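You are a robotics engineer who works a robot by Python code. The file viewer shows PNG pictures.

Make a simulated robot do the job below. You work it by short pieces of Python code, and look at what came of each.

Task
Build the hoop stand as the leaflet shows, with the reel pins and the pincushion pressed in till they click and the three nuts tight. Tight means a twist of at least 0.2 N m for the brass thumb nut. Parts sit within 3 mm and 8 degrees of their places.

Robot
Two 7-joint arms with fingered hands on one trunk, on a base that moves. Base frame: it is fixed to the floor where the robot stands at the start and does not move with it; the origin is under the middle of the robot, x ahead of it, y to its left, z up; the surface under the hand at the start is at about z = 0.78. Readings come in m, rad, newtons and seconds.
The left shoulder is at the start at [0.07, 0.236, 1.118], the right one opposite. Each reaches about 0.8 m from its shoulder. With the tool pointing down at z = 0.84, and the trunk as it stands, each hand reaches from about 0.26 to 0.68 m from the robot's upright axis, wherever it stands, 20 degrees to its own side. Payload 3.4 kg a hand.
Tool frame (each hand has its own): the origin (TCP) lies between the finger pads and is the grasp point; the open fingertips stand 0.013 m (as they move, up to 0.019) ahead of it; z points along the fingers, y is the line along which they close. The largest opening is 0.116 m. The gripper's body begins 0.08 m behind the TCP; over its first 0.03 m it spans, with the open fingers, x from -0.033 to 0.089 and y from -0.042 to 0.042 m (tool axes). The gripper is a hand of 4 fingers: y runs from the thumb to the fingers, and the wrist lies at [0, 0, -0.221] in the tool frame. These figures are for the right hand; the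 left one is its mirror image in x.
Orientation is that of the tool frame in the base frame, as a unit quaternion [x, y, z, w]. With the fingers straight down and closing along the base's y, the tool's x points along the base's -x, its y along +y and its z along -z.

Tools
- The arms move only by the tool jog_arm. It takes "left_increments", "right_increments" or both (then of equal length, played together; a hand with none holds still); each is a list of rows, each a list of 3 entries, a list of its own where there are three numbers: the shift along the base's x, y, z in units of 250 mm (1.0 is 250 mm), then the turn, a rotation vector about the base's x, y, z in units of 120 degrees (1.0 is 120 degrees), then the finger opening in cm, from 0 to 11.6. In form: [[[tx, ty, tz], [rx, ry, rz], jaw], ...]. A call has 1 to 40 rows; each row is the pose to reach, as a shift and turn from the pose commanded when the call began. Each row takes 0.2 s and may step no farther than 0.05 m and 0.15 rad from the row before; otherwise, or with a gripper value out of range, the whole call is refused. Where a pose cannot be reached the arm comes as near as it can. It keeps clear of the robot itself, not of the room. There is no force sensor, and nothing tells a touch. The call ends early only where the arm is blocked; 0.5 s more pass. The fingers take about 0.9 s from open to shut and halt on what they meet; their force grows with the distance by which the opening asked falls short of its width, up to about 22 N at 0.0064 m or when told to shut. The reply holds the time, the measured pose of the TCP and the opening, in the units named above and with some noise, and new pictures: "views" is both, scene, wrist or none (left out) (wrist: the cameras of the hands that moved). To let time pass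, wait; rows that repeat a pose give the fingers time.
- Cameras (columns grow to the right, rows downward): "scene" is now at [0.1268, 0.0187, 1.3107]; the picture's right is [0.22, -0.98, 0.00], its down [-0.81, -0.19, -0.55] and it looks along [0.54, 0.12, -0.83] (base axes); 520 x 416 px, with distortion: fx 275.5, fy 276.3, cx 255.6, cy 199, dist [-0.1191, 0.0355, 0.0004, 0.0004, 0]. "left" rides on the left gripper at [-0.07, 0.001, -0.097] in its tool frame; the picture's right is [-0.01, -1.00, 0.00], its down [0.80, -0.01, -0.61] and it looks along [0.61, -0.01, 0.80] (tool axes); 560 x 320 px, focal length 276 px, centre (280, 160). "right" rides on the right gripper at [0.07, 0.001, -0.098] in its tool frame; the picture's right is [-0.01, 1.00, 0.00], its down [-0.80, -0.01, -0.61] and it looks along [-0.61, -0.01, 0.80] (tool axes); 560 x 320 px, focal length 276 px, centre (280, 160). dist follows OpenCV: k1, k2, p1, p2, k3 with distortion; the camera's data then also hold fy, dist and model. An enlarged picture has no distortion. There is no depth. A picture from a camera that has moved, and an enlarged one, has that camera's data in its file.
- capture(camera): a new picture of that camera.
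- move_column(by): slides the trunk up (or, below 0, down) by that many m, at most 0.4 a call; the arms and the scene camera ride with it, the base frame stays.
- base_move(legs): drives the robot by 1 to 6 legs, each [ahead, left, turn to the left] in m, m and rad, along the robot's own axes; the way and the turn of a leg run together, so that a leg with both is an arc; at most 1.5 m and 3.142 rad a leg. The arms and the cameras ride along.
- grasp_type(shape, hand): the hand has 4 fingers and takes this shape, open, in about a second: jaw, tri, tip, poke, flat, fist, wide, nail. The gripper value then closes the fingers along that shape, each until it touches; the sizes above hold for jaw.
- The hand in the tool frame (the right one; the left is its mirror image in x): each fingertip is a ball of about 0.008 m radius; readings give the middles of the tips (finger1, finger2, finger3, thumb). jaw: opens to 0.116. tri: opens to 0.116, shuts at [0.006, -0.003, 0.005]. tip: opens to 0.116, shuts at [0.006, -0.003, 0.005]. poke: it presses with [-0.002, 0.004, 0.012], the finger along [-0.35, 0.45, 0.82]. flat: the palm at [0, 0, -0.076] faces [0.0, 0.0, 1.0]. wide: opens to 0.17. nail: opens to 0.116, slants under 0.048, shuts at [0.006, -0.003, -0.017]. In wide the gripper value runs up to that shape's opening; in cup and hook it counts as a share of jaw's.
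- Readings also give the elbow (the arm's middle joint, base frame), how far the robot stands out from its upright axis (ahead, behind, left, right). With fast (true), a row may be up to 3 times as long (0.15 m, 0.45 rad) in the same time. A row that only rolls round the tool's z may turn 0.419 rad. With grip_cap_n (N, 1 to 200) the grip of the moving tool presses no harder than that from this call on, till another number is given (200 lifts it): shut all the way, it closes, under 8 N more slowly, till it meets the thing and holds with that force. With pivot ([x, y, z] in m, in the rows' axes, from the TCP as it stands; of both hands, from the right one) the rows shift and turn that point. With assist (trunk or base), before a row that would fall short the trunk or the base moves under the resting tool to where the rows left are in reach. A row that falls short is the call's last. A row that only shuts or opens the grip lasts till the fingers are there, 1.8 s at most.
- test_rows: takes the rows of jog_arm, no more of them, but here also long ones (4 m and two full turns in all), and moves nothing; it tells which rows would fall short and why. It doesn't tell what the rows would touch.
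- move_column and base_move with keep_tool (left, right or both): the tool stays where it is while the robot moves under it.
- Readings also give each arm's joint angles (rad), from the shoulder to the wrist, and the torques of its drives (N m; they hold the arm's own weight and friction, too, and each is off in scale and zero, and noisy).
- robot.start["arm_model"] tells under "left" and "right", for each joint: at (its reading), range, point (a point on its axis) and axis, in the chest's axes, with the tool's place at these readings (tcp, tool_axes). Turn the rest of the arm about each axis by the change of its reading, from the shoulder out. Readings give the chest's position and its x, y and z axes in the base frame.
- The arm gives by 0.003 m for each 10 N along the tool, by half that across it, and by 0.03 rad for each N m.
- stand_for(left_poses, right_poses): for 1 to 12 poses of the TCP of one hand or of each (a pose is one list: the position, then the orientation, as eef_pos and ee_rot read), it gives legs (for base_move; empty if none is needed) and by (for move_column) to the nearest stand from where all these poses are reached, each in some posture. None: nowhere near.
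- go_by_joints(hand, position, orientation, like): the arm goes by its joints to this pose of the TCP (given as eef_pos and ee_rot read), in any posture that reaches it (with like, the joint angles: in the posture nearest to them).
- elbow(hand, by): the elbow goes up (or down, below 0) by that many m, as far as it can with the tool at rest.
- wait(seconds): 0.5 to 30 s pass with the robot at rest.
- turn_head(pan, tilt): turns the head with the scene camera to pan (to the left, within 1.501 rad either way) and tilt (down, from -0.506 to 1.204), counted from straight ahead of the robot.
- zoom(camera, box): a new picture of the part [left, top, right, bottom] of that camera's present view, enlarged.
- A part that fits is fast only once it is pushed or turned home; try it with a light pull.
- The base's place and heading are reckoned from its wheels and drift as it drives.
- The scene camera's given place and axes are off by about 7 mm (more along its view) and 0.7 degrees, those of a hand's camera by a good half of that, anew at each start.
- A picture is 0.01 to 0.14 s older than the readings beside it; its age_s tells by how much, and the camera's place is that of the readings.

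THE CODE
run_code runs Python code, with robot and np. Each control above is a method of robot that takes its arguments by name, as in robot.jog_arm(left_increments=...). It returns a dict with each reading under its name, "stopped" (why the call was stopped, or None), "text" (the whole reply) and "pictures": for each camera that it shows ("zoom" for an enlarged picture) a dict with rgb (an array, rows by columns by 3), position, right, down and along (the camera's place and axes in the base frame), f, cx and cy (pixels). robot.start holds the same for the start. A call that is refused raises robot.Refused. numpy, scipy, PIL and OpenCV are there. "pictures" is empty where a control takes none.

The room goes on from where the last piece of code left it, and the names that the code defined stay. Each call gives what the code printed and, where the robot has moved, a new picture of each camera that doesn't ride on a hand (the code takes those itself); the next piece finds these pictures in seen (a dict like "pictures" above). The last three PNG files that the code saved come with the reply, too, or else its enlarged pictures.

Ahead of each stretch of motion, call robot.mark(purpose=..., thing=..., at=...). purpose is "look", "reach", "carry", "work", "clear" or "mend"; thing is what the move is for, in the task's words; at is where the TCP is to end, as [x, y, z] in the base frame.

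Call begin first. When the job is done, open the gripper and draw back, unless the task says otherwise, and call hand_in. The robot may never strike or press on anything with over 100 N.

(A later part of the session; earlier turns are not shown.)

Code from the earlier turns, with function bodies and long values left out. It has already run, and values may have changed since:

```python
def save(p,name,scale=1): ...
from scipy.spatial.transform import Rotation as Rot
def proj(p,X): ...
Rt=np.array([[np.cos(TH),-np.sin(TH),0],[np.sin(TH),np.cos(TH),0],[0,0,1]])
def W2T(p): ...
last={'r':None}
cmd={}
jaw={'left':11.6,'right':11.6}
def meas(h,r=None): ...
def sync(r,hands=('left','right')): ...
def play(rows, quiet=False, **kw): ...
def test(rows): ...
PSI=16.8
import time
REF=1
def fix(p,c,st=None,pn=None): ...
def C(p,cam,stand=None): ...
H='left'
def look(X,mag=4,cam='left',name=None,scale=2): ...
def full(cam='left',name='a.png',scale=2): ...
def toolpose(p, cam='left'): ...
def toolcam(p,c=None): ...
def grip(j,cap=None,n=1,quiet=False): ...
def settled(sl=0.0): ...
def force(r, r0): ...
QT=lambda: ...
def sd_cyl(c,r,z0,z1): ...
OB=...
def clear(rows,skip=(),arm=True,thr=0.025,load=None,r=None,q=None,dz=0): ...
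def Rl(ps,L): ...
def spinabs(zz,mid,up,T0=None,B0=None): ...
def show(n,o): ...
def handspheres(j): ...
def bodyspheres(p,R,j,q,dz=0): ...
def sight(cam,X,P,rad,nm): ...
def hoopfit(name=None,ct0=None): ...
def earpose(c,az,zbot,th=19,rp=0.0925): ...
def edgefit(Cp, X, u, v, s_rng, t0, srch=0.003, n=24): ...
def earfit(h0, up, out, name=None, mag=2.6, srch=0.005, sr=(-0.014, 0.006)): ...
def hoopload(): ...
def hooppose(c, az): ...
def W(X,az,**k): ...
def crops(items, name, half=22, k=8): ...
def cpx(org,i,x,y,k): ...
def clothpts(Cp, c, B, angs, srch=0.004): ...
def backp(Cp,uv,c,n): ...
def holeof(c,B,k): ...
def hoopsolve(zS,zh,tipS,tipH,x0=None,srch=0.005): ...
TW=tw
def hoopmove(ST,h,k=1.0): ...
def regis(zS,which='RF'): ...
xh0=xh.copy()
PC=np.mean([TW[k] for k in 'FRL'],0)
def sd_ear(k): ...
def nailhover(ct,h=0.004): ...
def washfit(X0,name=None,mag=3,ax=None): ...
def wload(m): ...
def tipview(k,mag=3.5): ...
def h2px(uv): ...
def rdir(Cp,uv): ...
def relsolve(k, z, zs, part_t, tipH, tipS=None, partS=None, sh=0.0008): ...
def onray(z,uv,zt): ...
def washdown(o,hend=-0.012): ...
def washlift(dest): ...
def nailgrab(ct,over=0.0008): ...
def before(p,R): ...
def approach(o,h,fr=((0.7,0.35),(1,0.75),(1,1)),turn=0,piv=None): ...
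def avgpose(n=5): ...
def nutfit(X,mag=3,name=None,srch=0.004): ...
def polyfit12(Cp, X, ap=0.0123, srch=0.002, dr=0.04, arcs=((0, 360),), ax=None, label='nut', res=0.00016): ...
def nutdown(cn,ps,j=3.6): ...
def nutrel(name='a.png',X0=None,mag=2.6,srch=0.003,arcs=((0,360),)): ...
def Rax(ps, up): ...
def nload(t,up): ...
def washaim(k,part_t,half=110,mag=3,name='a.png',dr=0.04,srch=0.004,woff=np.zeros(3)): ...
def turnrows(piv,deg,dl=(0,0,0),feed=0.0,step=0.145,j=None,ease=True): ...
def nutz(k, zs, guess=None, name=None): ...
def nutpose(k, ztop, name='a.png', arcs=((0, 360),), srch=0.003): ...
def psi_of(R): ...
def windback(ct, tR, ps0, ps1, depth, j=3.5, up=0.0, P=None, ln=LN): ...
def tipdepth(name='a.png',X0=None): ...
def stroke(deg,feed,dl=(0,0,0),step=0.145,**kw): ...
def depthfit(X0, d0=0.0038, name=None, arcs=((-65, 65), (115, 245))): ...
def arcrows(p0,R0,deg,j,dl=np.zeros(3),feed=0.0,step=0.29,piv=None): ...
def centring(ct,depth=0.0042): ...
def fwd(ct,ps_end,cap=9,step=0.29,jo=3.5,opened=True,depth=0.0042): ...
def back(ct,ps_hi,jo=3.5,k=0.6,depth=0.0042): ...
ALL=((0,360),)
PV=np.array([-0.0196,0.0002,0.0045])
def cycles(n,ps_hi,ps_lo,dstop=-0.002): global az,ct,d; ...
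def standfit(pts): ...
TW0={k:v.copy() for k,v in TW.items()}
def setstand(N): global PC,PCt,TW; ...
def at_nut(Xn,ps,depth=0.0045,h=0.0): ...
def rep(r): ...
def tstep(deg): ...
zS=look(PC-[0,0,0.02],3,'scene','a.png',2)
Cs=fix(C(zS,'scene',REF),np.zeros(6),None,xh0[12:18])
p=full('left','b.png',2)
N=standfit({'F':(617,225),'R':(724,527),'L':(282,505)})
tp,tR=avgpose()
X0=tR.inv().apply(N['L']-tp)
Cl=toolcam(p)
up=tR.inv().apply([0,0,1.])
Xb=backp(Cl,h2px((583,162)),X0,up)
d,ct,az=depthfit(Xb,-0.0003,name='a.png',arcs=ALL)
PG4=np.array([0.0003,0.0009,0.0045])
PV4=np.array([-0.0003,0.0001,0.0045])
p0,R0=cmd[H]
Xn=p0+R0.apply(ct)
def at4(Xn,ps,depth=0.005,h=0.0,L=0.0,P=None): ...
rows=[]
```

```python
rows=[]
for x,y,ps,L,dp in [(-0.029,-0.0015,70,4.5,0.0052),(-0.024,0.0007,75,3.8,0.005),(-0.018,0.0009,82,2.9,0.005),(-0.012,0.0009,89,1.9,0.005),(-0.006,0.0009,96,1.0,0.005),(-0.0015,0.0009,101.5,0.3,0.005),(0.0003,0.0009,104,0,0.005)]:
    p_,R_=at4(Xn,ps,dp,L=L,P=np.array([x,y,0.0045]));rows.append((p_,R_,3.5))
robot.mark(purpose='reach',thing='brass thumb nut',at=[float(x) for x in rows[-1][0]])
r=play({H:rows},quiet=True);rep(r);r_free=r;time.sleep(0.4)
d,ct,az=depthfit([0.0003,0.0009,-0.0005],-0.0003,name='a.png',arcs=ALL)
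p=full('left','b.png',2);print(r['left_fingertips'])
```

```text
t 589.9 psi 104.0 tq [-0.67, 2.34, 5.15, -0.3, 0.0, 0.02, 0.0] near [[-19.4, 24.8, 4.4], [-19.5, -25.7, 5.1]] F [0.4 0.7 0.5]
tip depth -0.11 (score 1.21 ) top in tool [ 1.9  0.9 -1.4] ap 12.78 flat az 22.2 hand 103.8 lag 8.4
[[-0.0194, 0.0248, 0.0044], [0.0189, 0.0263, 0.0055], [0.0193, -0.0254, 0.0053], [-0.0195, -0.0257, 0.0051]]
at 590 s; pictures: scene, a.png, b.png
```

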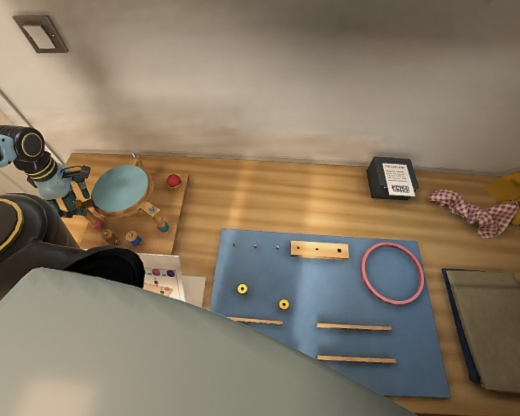

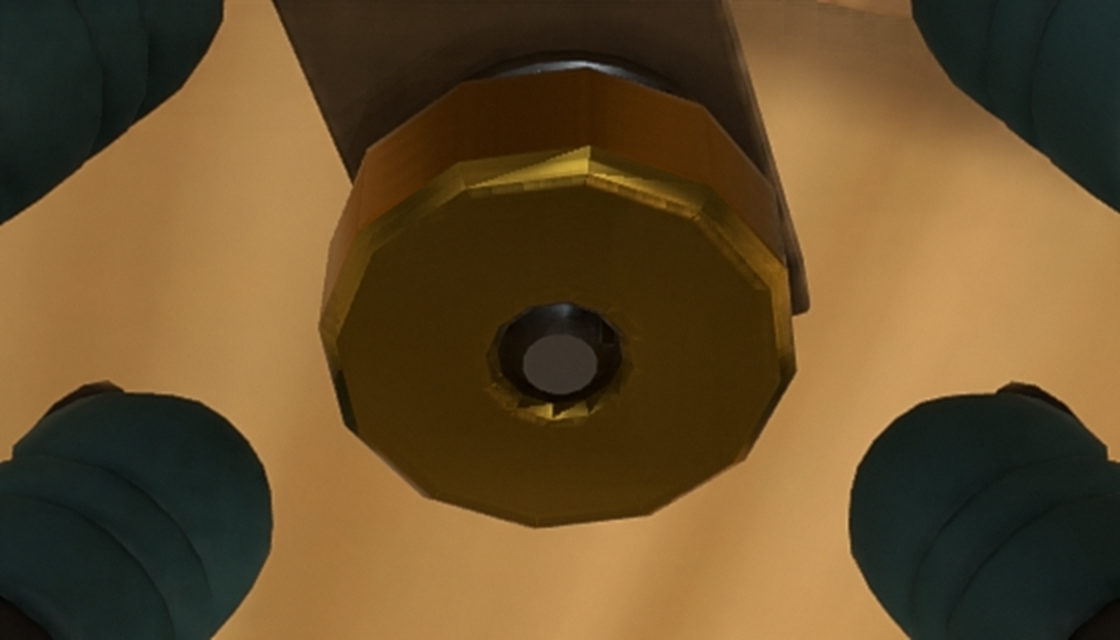

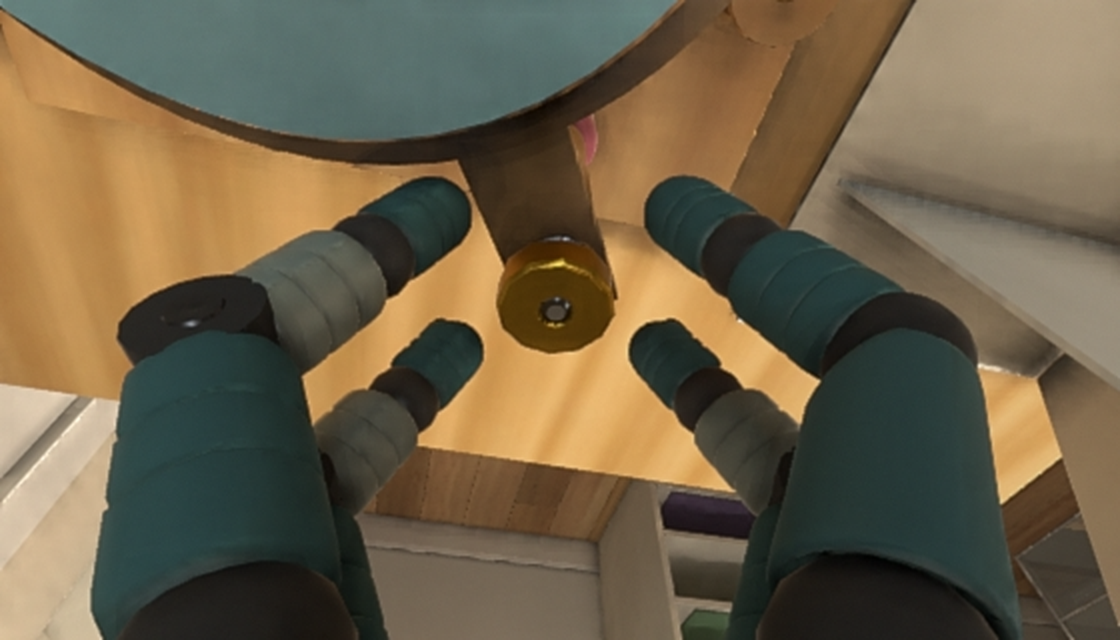

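```python
from scipy.ndimage import map_coordinates,gaussian_filter
from scipy.optimize import least_squares
def ballfit(X,a0,a1,rad=0.008):
    s=settled();z=look(s[0]+s[1].apply(X),6,'left');Ct=toolcam(z);im=gaussian_filter(z['rgb'].astype(float),(1,1,0));g=im[...,0]-0.9*im[...,1]
    u,v=proj(Ct,X);D=(X-Ct['position'])@Ct['along'];rp=rad*Ct['f']/D;P=[]
    for a in np.radians(np.linspace(a0,a1,40)):
        t=np.linspace(0.7,1.3,121)*rp;val=map_coordinates(g,[v+t*np.sin(a),u+t*np.cos(a)],order=1,mode='nearest');k=np.argmax(np.gradient(val));P.append((u+t[k]*np.cos(a),v+t[k]*np.sin(a)))
    P=np.array(P);rays=Ct['along']+((P[:,:1]-Ct['cx'])*Ct['right']+(P[:,1:]-Ct['cy'])*Ct['down'])/Ct['f'];rays/=np.linalg.norm(rays,axis=1)[:,None]
    return Ct['position'],rays
B=[];nom=[(-0.019,0.0253,0.005),(-0.019,-0.0253,0.005),(0.019,0.0253,0.005),(0.019,-0.0253,0.005)]
for X in nom: B.append(ballfit(np.array(X),*((-90,30) if X[1]>0 else (150,270))))
def res(x,fixr=None):
    o=[]
    for X,(cp_,rays) in zip(nom,B):
        v=np.array(X)+x[:3]/1000-cp_;o.append(np.linalg.norm(np.cross(rays,v),axis=1)*1000-x[3])
    return np.concatenate(o)
f=least_squares(res,[0,0,0,8],loss='soft_l1',f_scale=0.1);print(f.x.round(2),np.abs(f.fun).reshape(4,-1).mean(1).round(2))
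print(toolcam(p)['position'],toolcam(p)['along'])
```

```text
[1.65 0.65 2.86 7.41] [0.19 0.11 0.14 0.11]
[-0.0699  0.001  -0.0965] [ 0.6126 -0.0087  0.7904]
at 590 s; pictures: 1839_zoom.png, 1842_zoom.png, 1845_zoom.png
```

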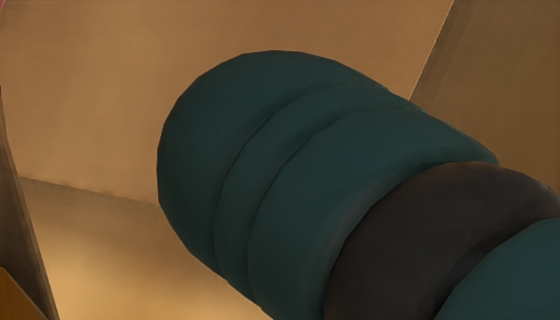

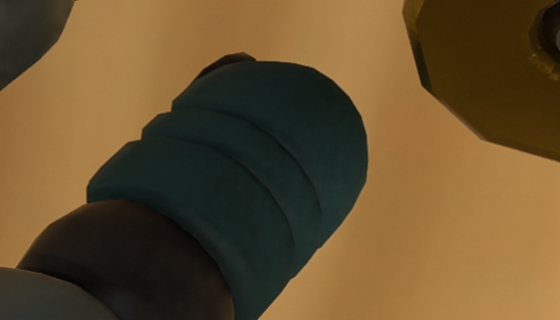

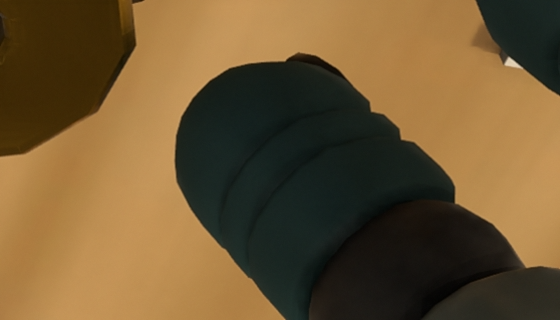

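```python
PG4=np.array([0.0001,0.0008,0.0045])
p0,R0=cmd[H];dl=R0.apply((ct-PG4)*[1,1,0])+[0,0,0.0004];p1=p0+dl
robot.mark(purpose='work',thing='brass thumb nut',at=[float(x) for x in p1])
def rep(r):
    ft=np.array(r['left_fingertips']);print('t',r['time_s'],'psi',round(psi_of(meas(H,r)[1]),1),'tq5-7',r['left_joint torques'][4:],'tips xy',(ft[:,:2]*1000).round(1).tolist(),'F',force(r,r_free).round(1))
r=play({H:[(p1,R0,2.0),(p1,R0,0),(p1,R0,0)]},grip_cap_n=9,quiet=True);rep(r)
z=look(cmd[H][0],3,'left','a.png')
```

```text
t 592.0 psi 103.6 tq5-7 [-0.32, -0.2, -0.02] tips xy [[-19.5, 9.5], [19.2, 2.8], [18.7, -4.3], [-19.5, -2.7]] F [ 2.5 -1.2 -3.6]
at 592 s; pictures: scene, a.png
```

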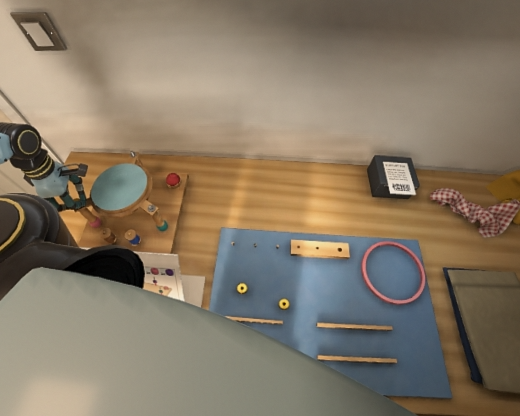

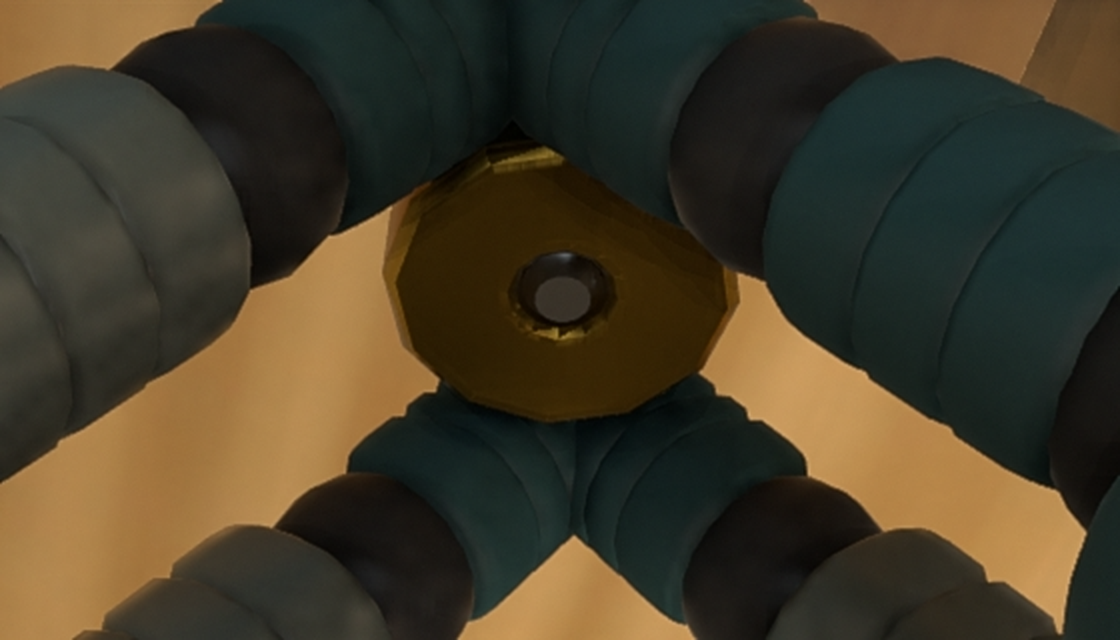

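```python
def tstep(deg,piv=PV4,**kw):
    p0,R0=cmd[H];X=p0+R0.apply(piv);R=Rot.from_rotvec([0,0,np.radians(deg)])*R0;p=X-R.apply(piv)
    r=play({H:[(p,R,0)]},quiet=True,**kw);rep(r);return r
print(r['left_fingertips'])
for i in range(2):
    r=tstep(-5)
    if abs(r['left_joint torques'][6])>0.28: break
print(r['left_fingertips'])
z=look(cmd[H][0],3,'left','a.png')
```

```text
[[-0.0195, 0.0095, 0.0035], [0.0192, 0.0028, 0.0043], [0.0187, -0.0043, 0.004], [-0.0195, -0.0027, 0.0032]]
t 592.8 psi 99.0 tq5-7 [-0.19, -0.16, -0.06] tips xy [[-19.5, 9.5], [19.2, 2.8], [19.1, -6.5], [-18.5, -0.9]] F [ 1.3 -1.7  0.4]
t 593.7 psi 94.0 tq5-7 [-0.38, 0.04, -0.04] tips xy [[-19.0, 6.7], [19.2, 2.8], [18.8, -6.0], [-18.6, -0.3]] F [ 1.6 -2.4  1.2]
[[-0.019, 0.0067, 0.003], [0.0192, 0.0028, 0.0043], [0.0188, -0.006, 0.005], [-0.0186, -0.0003, 0.003]]
at 594 s; pictures: scene, a.png
```

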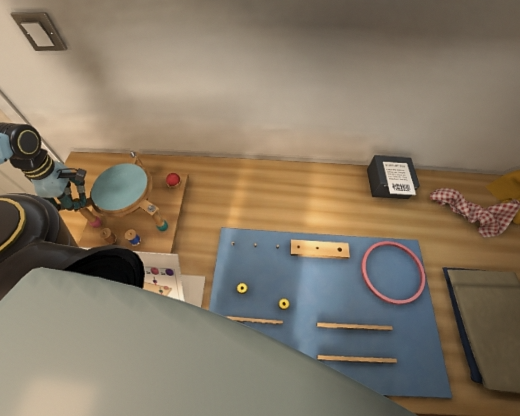

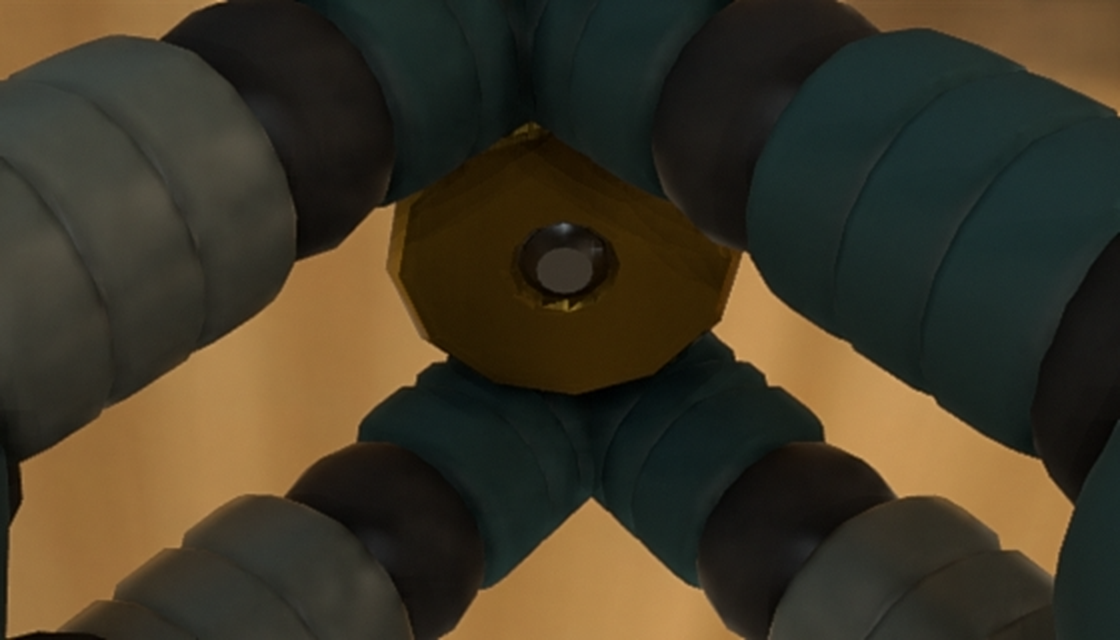

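```python
r=tstep(-5,grip_cap_n=200)
for i in range(3):
    if abs(r['left_joint torques'][6])>0.3 or np.linalg.norm(force(r,r_free)[:2])>6: break
    r=tstep(-6)
print(r['left_fingertips'])
z=look(cmd[H][0],3,'left','a.png')
```

```text
t 594.7 psi 89.1 tq5-7 [-0.06, -0.28, -0.02] tips xy [[-19.0, 6.7], [19.3, 2.2], [18.9, -4.9], [-18.6, -0.3]] F [ 1.3 -0.5  0.4]
t 595.5 psi 83.0 tq5-7 [-0.32, -0.34, -0.07] tips xy [[-19.0, 6.7], [18.7, 0.6], [18.9, -4.9], [-18.2, -0.2]] F [ 4.2 -0.5 -4.3]
t 596.3 psi 76.9 tq5-7 [-0.34, -0.12, -0.07] tips xy [[-19.7, 8.0], [18.7, 0.6], [18.9, -4.9], [-18.8, 0.4]] F [ 0.7 -3.  -1.2]
t 597.3 psi 71.3 tq5-7 [-0.36, 0.09, 0.0] tips xy [[-19.7, 8.0], [18.7, 0.6], [18.9, -4.9], [-18.8, 0.4]] F [-0.8 -3.1  2.4]
[[-0.0197, 0.008, 0.0038], [0.0187, 0.0006, 0.0039], [0.0189, -0.0049, 0.0042], [-0.0188, 0.0004, 0.0021]]
at 597 s; pictures: scene, a.png
```

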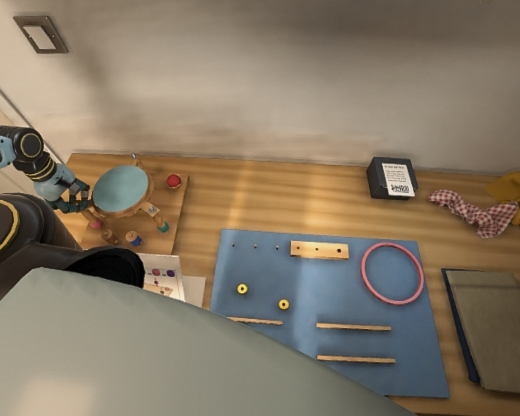

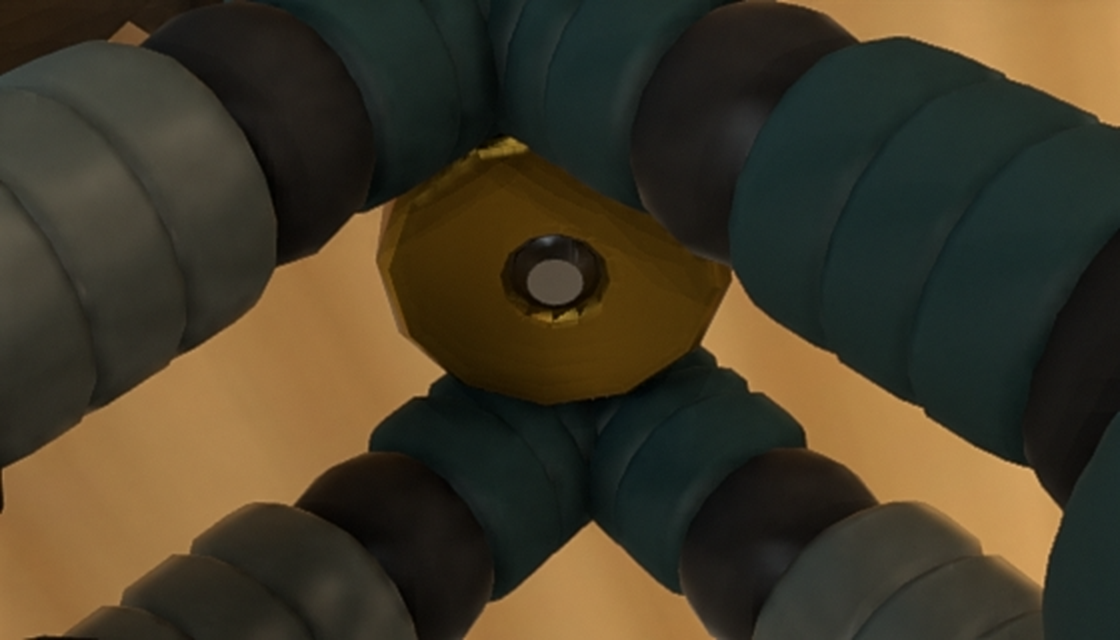

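```python
seenids=set()
def walk(name,o,dep=0):
    if id(o) in seenids or dep>2: return
    if isinstance(o,dict):
        seenids.add(id(o))
        if 'left_fingertips' in o and 'time_s' in o:
            print(name,o['time_s'],o.get('left_shape'),'w',o['left_gripper_width'],(np.array(o['left_fingertips'])*1000).round(1).tolist(),o['left_joint torques'][4:])
        else:
            for k,v in list(o.items())[:200]: walk(name+'.'+str(k),v,dep+1)
    elif isinstance(o,(list,tuple)) and len(o)<100:
        for i,v in enumerate(o): walk(name+'[%d]'%i,v,dep+1)
for k,v in list(globals().items()):
    if not k.startswith('__'): walk(k,v)
print([m for m in dir(robot) if not m.startswith('_')])
```

```text
r 597.3 jaw w 0.0 [[-19.7, 8.0, 3.8], [18.7, 0.6, 3.9], [18.9, -4.9, 4.2], [-18.8, 0.4, 2.1]] [-0.36, 0.09, 0.0]
r0 65.0 tri w 0.0002 [[-19.3, 9.1, 5.0], [18.8, 5.6, 4.2], [19.7, -6.6, 4.1], [-18.9, -8.2, 5.1]] [-0.07, -0.11, 0.02]
r_free 589.9 jaw w 0.0344 [[-19.4, 24.8, 4.4], [18.9, 26.3, 5.5], [19.3, -25.4, 5.3], [-19.5, -25.7, 5.1]] [0.0, 0.02, 0.0]
r_ear 369.3 jaw w 0.0172 [[-19.3, 11.3, 3.4], [18.9, 18.6, 3.8], [19.1, -17.8, 4.2], [-19.3, -11.0, 3.3]] [-0.19, -0.11, 0.0]
['Refused', 'start']
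at 597 s; pictures: none, as the robot has not moved
```

```python
import cv2
BOX=[233,122,327,176]
def zb():
    z=robot.zoom(camera='left',box=BOX)['pictures']['zoom'];return z
def shift(z0,z1):
    a=z0['rgb'].astype(np.float32).mean(2);b=z1['rgb'].astype(np.float32).mean(2)
    u,v=BC;t=a[v-35:v+35,u-35:u+35];m=cv2.matchTemplate(b,t,cv2.TM_CCOEFF_NORMED);j,i=np.unravel_index(m.argmax(),m.shape)
    sub=lambda a,b,c:0.5*(a-c)/(a-2*b+c)
    return np.array([i+sub(*m[j,i-1:i+2])-(u-35),j+sub(*m[j-1:j+2,i])-(v-35)])/(z0['f']/120)
z0=zb();save(z0,'a.png',2);print(z0['f'],proj(toolcam(z0),np.array([0,0.0008,-0.001])))
```

```text
1634.5 [268.3028 180.4712]
at 597 s; pictures: a.png
```

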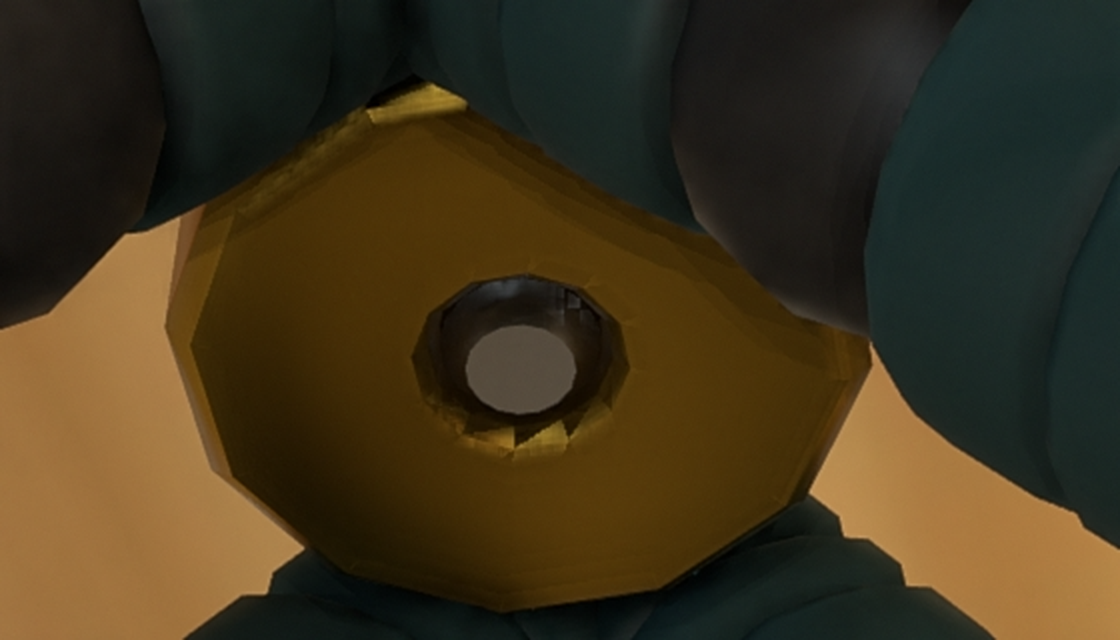

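```python
BC=(260,182);r_a=last['r'];p0,R0=cmd[H];pz0=avgpose()[0]
robot.mark(purpose='work',thing='brass thumb nut',at=[float(x) for x in p0-[0,0,0.0025]])
r=play({H:[(p0-[0,0,0.0025],R0,0)]},quiet=True);rep(r);print('dF',force(r,r_a).round(1),'z',r['left_eef_pos'][2],r_a['left_eef_pos'][2],'cmd',cmd[H][0][2],np.array(r['left_fingertips'])[:,2])
t0=time.time()
for i in range(6):
    z=zb();print(round(time.time()-t0,2),shift(z0,z).round(2),(toolpose(z)[0]-pz0).round(4) if False else '')
    time.sleep(0.25)
print((avgpose()[0]-pz0)*1000)
```

```text
t 597.8 psi 71.3 tq5-7 [-0.37, 0.0, -0.05] tips xy [[-19.7, 8.0], [18.8, 0.6], [18.9, -4.9], [-18.8, 0.4]] F [-0.7 -3.1  5.2]
dF [0.1 0.  2.9] z 0.9167 0.9167 cmd 0.9153116670362437 [0.0038 0.0023 0.0042 0.0021]
1.0 [-0.16  0.39] 
2.17 [-0.16  0.39] 
3.04 [-0.16  0.39] 
3.86 [-0.16  0.39] 
4.65 [-0.16  0.39] 
5.48 [-0.16  0.39] 
[-1.4943  0.9543  0.7951]
at 598 s; pictures: scene, 1872_zoom.png, 1873_zoom.png, 1874_zoom.png
```

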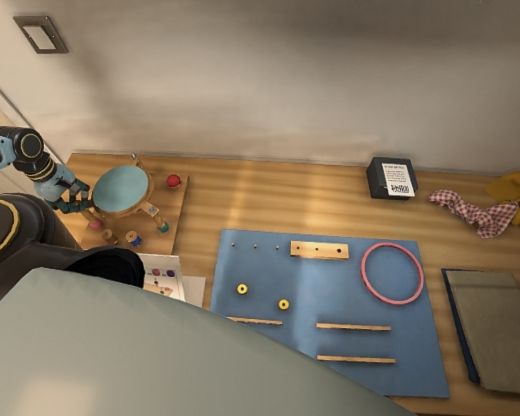

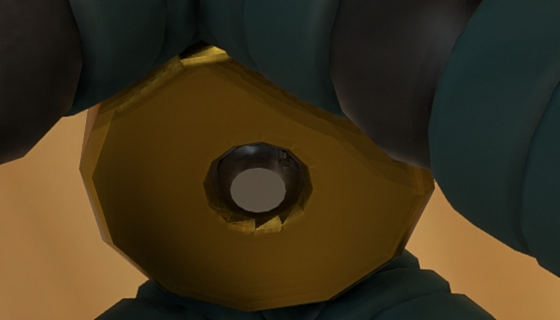

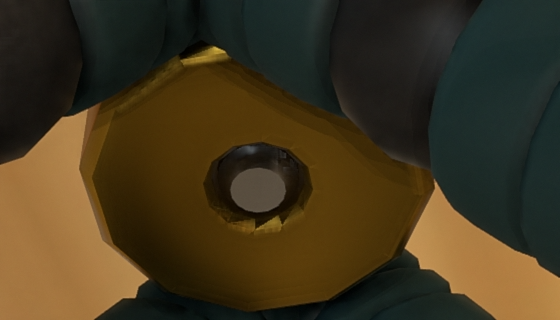

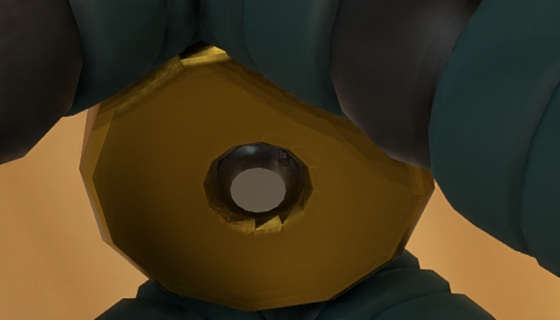

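```python
r=robot.wait(seconds=2);last['r']=r;rep(r);print('z',r['left_eef_pos'][2],np.array(r['left_fingertips'])[:,2],r['left_joint torques'],r_a['left_joint torques'],r_free['left_joint torques'])
z=zb();print(shift(z0,z).round(2))
```

```text
t 599.8 psi 71.3 tq5-7 [-0.36, -0.16, -0.02] tips xy [[-19.7, 8.0], [18.8, 0.6], [18.9, -4.9], [-18.8, 0.4]] F [ 0.4 -2.2  2.4]
z 0.9166 [0.0038 0.0023 0.0042 0.0021] [-1.08, 2.91, 4.5, -1.21, -0.36, -0.16, -0.02] [-0.92, 2.63, 5.16, -1.44, -0.36, 0.09, 0.0] [-0.67, 2.34, 5.15, -0.3, 0.0, 0.02, 0.0]
[-0.29  0.51]
at 600 s; pictures: scene, 1882_zoom.png
```

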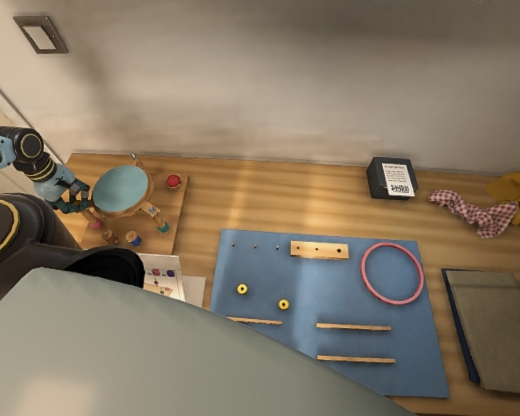

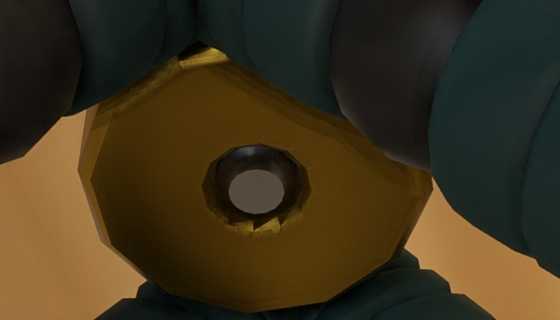

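```python
p0,R0=cmd[H];robot.mark(purpose='work',thing='brass thumb nut',at=[float(x) for x in p0-[0,0,0.003]])
r=play({H:[(p0-[0,0,0.003],R0,0)]},quiet=True);rep(r);print('z',r['left_eef_pos'][2],'cmd',cmd[H][0][2],np.array(r['left_fingertips'])[:,2],r['left_joint torques'])
z=zb();print(shift(z0,z).round(2))
```

```text
t 600.6 psi 71.3 tq5-7 [-0.61, 3.03, 0.0] tips xy [[-18.4, 9.6], [18.3, -6.7], [18.6, -10.9], [-18.4, 5.8]] F [-12.4  -7.1  14.2]
z 0.9184 cmd 0.9123116670362437 [ 0.0042 -0.0006  0.006  -0.0019] [1.96, -1.04, 6.65, -1.48, -0.61, 3.03, 0.0]
[ 9.52 -8.97]
at 601 s; pictures: scene, 1885_zoom.png
```

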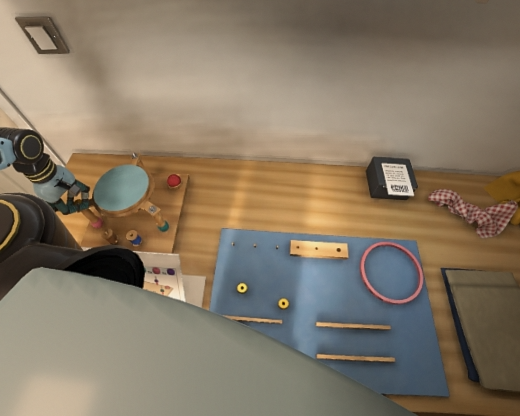

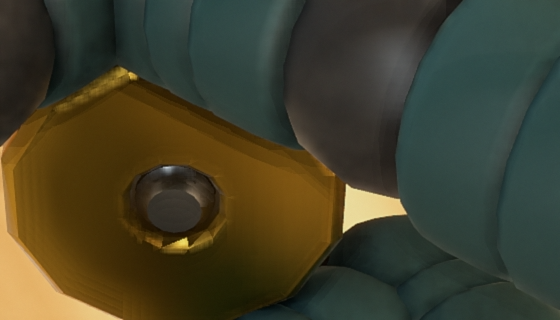

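```python
p0,R0=cmd[H];p1=p0+[0,0,0.0055];robot.mark(purpose='mend',thing='brass thumb nut',at=[float(x) for x in p1])
r=play({H:[(p1,R0,0),(p1,R0,2.2),(p1,R0,2.2)]},quiet=True,grip_cap_n=9);rep(r);r_free=r
zS=look(PC-[0,0,0.02],3,'scene','a.png',2);Cs=fix(C(zS,'scene',REF),np.zeros(6),None,xh0[12:18])
print({k:np.round(np.array(proj(Cs,v))*2,1) for k,v in TW.items()})
p=full('left','b.png',2)
```

```text
STOPPED time_s: 601.4
left_eef_pos: [0.4799, 0.5344, 0.9173]
left_ee_rot: [0.72, 0.694, -0.001, -0.004]
left_gripper_width: 0.0
left_shape: jaw
left_fingertips: [[-0.0197, 0.0069, 0.0041], [0.0191, 0.0, 0.002], [0.0189, -0.0103, 0.0066], [-0.0189, -0.0047, 0.0039]]
left_joint angles: [1.395, 2.068, -1.983, 1.717, 1.573, -1.004, -0.262]
left_joint torques: [1.2, 0.44, 6.49, 0.09, -0.01, 1.69, 0.12]
left_elbow: [0.239, 0.4489, 1.3031]
right_eef_pos: [0.5158, -0.5298, 1.0614]
right_ee_rot: [0.326, 0.945, 0.002, 0.001]
right_gripper_width: 0.1159
right_shape: jaw
right_fingertips: [[0.0192, 0.0659, 0.0049], [-0.0183, 0.0664, 0.0052], [-0.0193, -0.0662, 0.0053], [0.0189, -0.0656, 0.0051]]
right_joint angles: [1.504, 1.642, -1.543, 1.969, 1.562, -1.529, -0.723]
right_joint torques: [4.62, -0.02, 7.41, -0.16, 0.07, -0.18, -0.04]
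right_elbow: [0.2126, -0.5581, 1.2967]
left joints allow a turn about the tool's z of: [2.618, -3.142]
trunk travel left (down, up): [-0.801, 0.139]
robot x, y, heading: [0.2075, -0.039, -0.144]
stands out: [0.438, 0.263, 0.654, 0.57]
chest position: [0.2054, -0.041, 1.2944]
chest axes: [[0.9897, -0.143, -0.0001], [0.143, 0.9897, 0.0003], [0.0001, -0.0003, 1.0]]
head pan, tilt: [0.499, 1.0]
stopped in row 2 (left hand): the arm was blocked; the commanded pose is now the measured one
t 601.4 psi 71.1 tq5-7 [-0.01, 1.69, 0.12] tips xy [[-19.7, 6.9], [19.1, 0.0], [18.9, -10.3], [-18.9, -4.7]] F [-5.8 -0.9  3.2]
{'F': array([605.8, 209.7]), 'R': array([710.6, 511.2]), 'L': array([269.8, 490.9])}
at 601 s; pictures: scene, a.png, b.png
```

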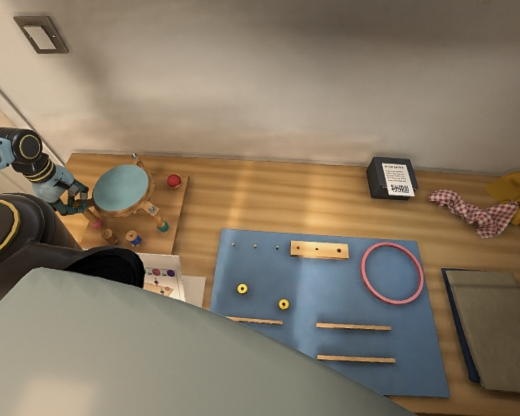

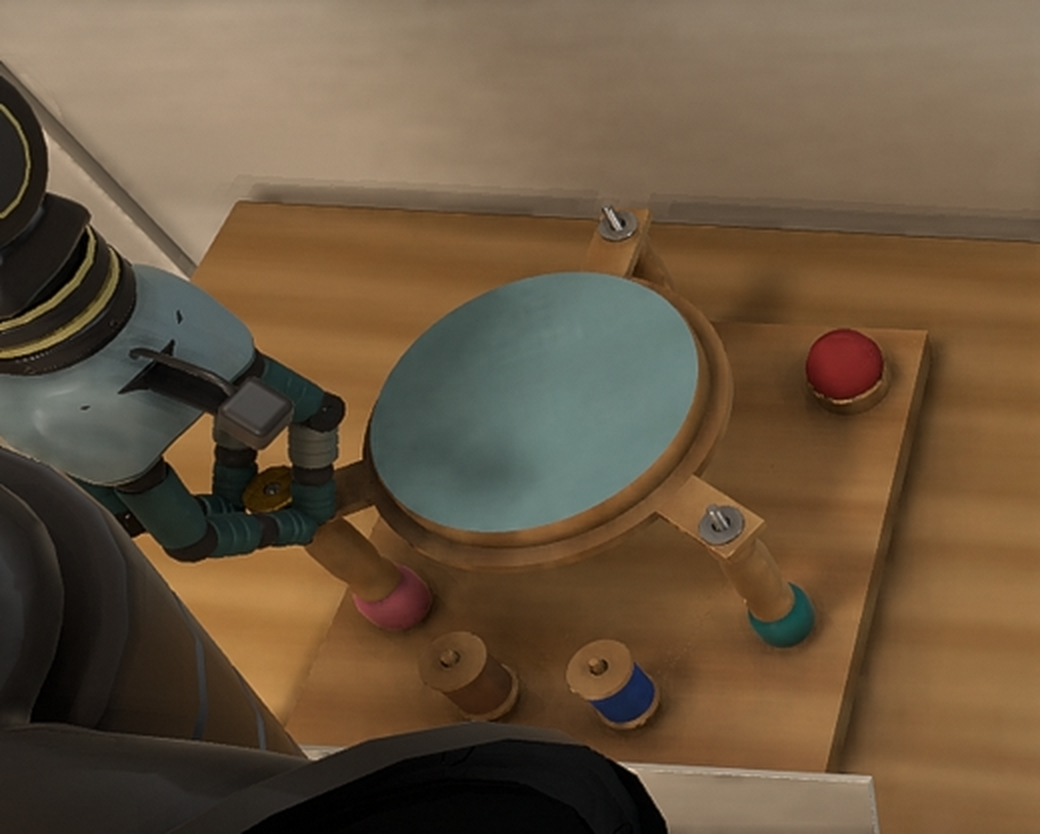

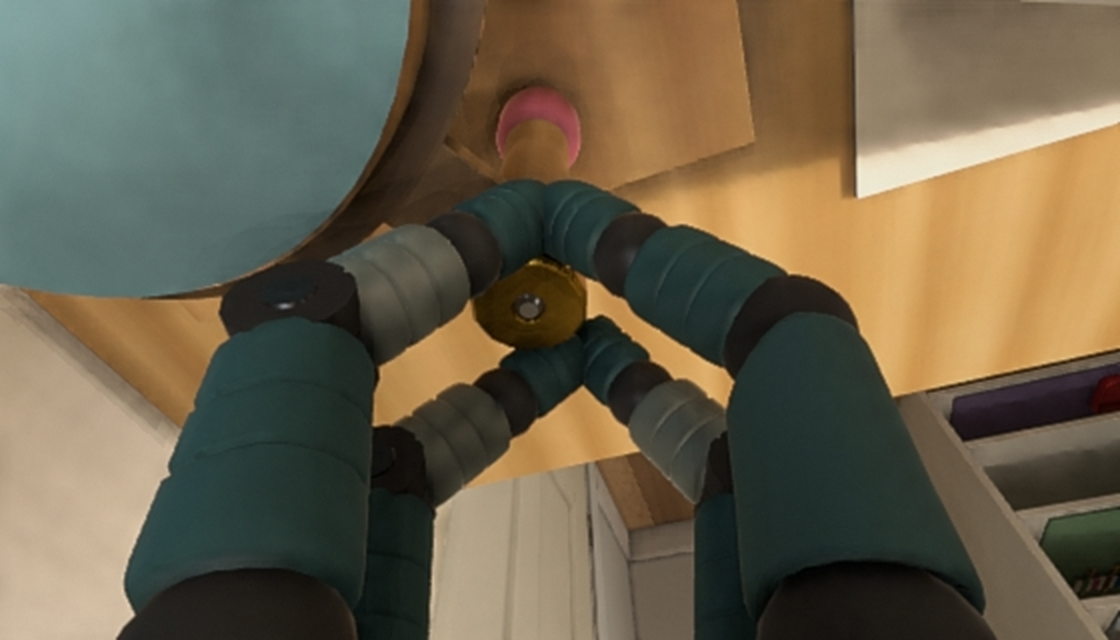

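```python
sync(r,('left',));jaw[H]=0
r=grip(2.2,cap=9,quiet=True);rep(r);r_free=r;sync(r,('left',))
d,ct,az=depthfit([0.0,0.006,-0.001],-0.0003,name='a.png',arcs=ALL)
d,ct,az=depthfit(ct,-0.0003,name='a.png',arcs=ALL)
tp,tR=avgpose();print(W2T(tp+tR.apply(ct)),r['left_fingertips'])
```

```text
t 602.1 psi 71.3 tq5-7 [-0.14, -0.2, 0.0] tips xy [[-19.1, 18.8], [18.8, 19.1], [19.2, -19.3], [-19.5, -18.7]] F [6.9 0.8 0.7]
tip depth -0.35 (score 1.43 ) top in tool [ 1.5  5.1 -1.3] ap 12.62 flat az 15.3 hand 71.1 lag 4.2
tip depth -0.32 (score 1.46 ) top in tool [ 1.4  5.1 -1.5] ap 12.6 flat az 15.3 hand 71.1 lag 4.2
[0.6205 0.3721 0.9202] [[-0.0191, 0.0188, 0.0046], [0.0188, 0.0191, 0.0052], [0.0192, -0.0193, 0.0047], [-0.0195, -0.0187, 0.005]]
at 602 s; pictures: scene, a.png
```

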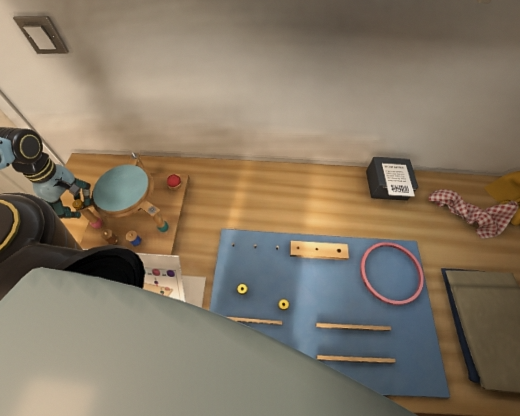

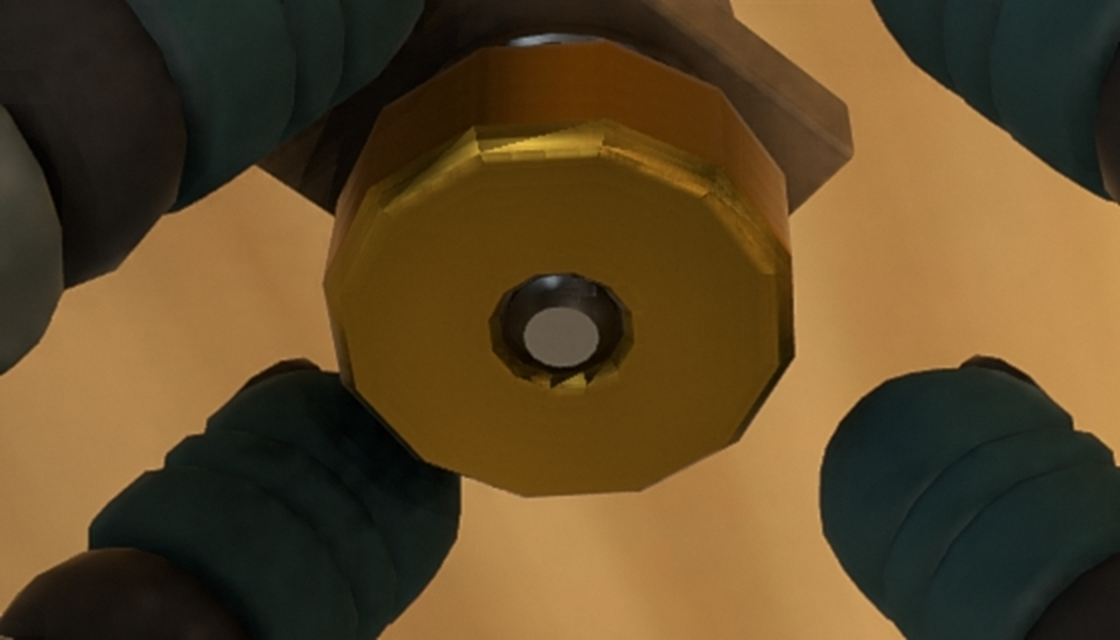

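```python
p0,R0=cmd[H];Xn=p0+R0.apply(ct);print(W2T(Xn))
rows=[]
for x,y,ps,L,dp,j in [(-0.001,0.0025,71.5,0.3,0.0055,2.2),(-0.005,0.001,72,1.2,0.0055,2.2),(-0.006,0.001,72.5,1.5,0.0055,3.5),(-0.010,0.001,73.5,2.6,0.0055,3.5),(-0.016,0.001,74.8,4.2,0.0055,3.5),(-0.0188,0.001,75.3,4.8,0.0055,3.5)]:
    p_,R_=at4(Xn,ps,dp,L=L,P=np.array([x,y,0.0045]));rows.append((p_,R_,j))
clear(rows,thr=0.015)
robot.mark(purpose='reach',thing='brass thumb nut',at=[float(x) for x in rows[-1][0]])
r=play({H:rows},quiet=True);rep(r);r_free=r;time.sleep(0.3)
d,ct,az=depthfit([-0.0188,0.001,-0.001],-0.0003,name='a.png',arcs=ALL)
d,ct,az=depthfit(ct,-0.0003,name='a.png',arcs=ALL)
```

```text
[0.6216 0.373  0.9181]
6 rows; nutL -1mm(f-1-1,1), earL 2mm(f-11,2), flange 3mm(f-11,2), hoop 5mm(f-11,2), wL 5mm(f-1-1,1), spL 9mm(f-1-1,1), rodL 11mm(f-1-1,1)
   ik err 0.0 joint margin 0.52 end q [ 1.38  2.03 -1.97  1.68  1.5  -0.98 -0.14] elbow [0.3636 0.3593 1.3028]
t 603.9 psi 75.3 tq5-7 [-0.1, -0.05, -0.02] tips xy [[-19.6, 25.8], [18.1, 25.3], [18.3, -24.9], [-18.6, -24.5]] F [-1.2  0.4 -4.1]
tip depth 0.11 (score 1.37 ) top in tool [-18.6   2.2  -1.7] ap 12.73 flat az 15.5 hand 75.3 lag 0.2
tip depth 0.12 (score 1.35 ) top in tool [-18.8   2.2  -2. ] ap 12.64 flat az 15.4 hand 75.3 lag 0.1
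at 604 s; pictures: scene, a.png
```

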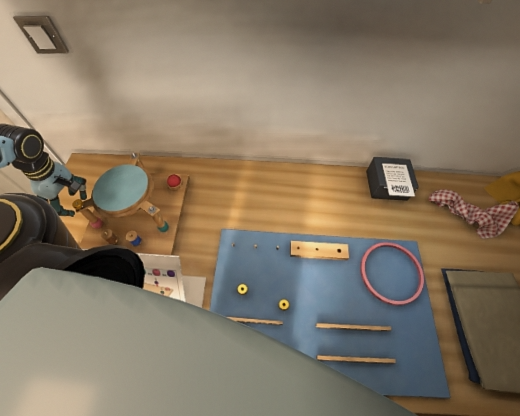

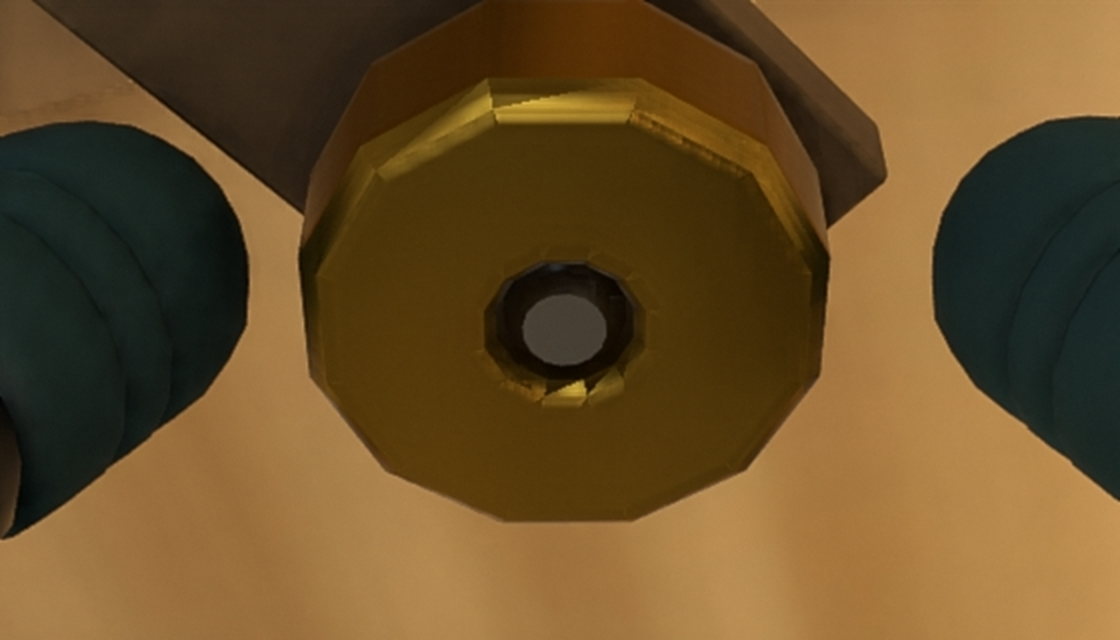

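```python
p0,R0=cmd[H];p1=p0+R0.apply([-0.0006,0.0014,0])+[0,0,0.0007]
robot.mark(purpose='work',thing='brass thumb nut',at=[float(x) for x in p1])
r=play({H:[(p1,R0,3.1),(p1,R0,0),(p1,R0,0),(p1,R0,0),(p1,R0,0)]},grip_cap_n=9,quiet=True);rep(r);print(r['left_fingertips'],r['left_gripper_width'])
BOXN=[210,68,350,148]
def zn(name='a.png'):
    z=robot.zoom(camera='left',box=BOXN)['pictures']['zoom']
    if name: save(z,name,2)
    return z
z=zn()
```

```text
t 605.8 psi 75.3 tq5-7 [-0.04, 0.08, 0.01] tips xy [[-18.2, 19.4], [18.6, 7.2], [18.5, -6.3], [-19.6, -19.7]] F [-0.7 -1.1  2.3]
[[-0.0182, 0.0194, 0.004], [0.0186, 0.0072, 0.0045], [0.0185, -0.0063, 0.0044], [-0.0196, -0.0197, 0.0038]] 0.0166
at 606 s; pictures: scene, a.png
```

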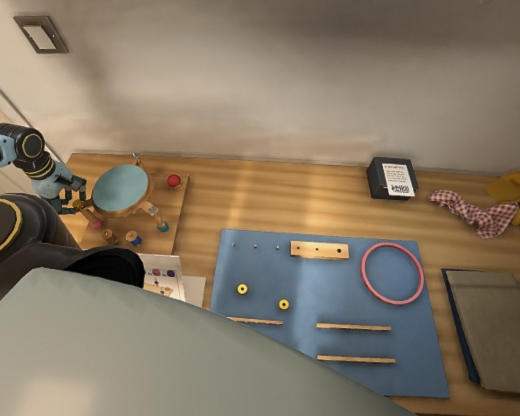

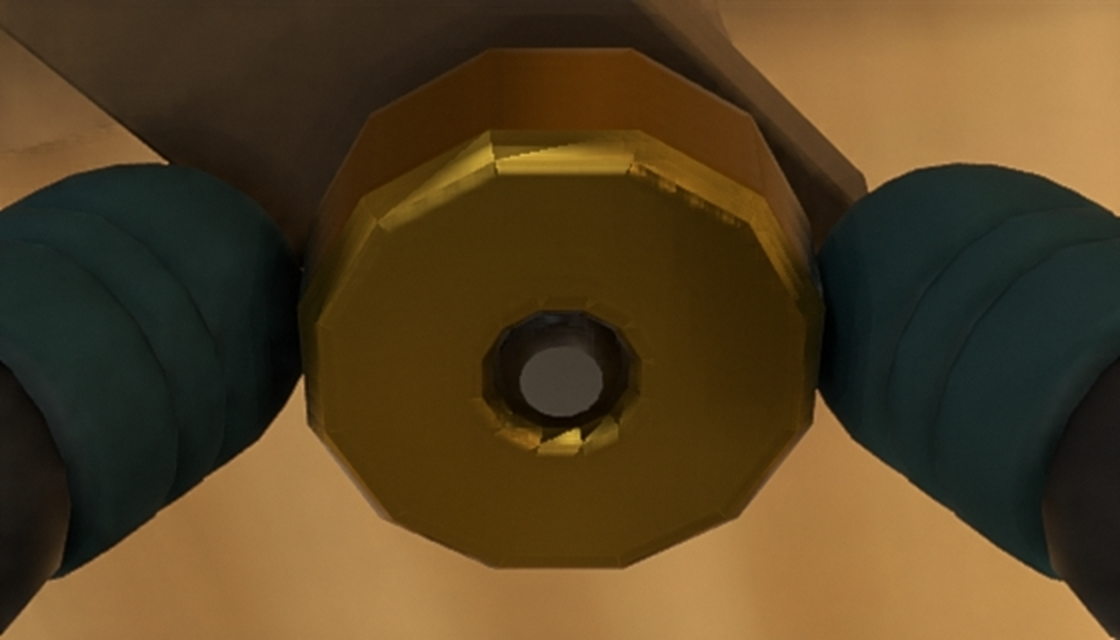

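```python
def nutaz(X0=(-0.0188,0.0008,-0.0012),name='a.png'):
    z=zn(name);Ct=toolcam(z);R=cmd[H][1];up=R.inv().apply([0,0,1.]);X0=np.array(X0);ps=psi_of(R)
    c,ap,ph_,sc=polyfit12(Ct,X0-up*0.0013,0.01255,srch=0.003,dr=0.025,ax=-up,arcs=[(a-PSI,b-PSI) for a,b in ((-65,65),(115,245))],res=0.00012)
    c=Ct['position']+(c-Ct['position'])*(0.5+0.5*0.01255/ap)+up*0.0013
    Rm=Rot.align_vectors([-up],[[0,0,1]])[0].as_matrix()@Rt;n=R.apply(Rm@[np.cos(np.radians(ph_)),np.sin(np.radians(ph_)),0])@Rt;az=np.degrees(np.arctan2(n[1],n[0]))%30
    print('top in tool',(c*1000).round(1),'ap',round(ap*1000,2),'flat az',round(az,1),'lag',round((az-ps+15)%30-15,1));return c,az
nutaz(name=None)
r=tstep(-3,PV);print(r['left_fingertips']);c,az=nutaz()
```

```text
top in tool [-18.    0.1  -1.3] ap 12.59 flat az 15.3 lag -0.0
t 606.6 psi 72.1 tq5-7 [0.61, -0.1, -0.07] tips xy [[-18.9, 12.9], [19.5, 6.3], [18.8, -3.0], [-17.5, -16.4]] F [-0.1  3.3  3.4]
[[-0.0189, 0.0129, 0.0033], [0.0195, 0.0063, 0.005], [0.0188, -0.003, 0.0049], [-0.0175, -0.0164, 0.0028]]
top in tool [-20.4  -1.   -1.6] ap 12.62 flat az 10.8 lag -1.5
at 607 s; pictures: scene, a.png
```

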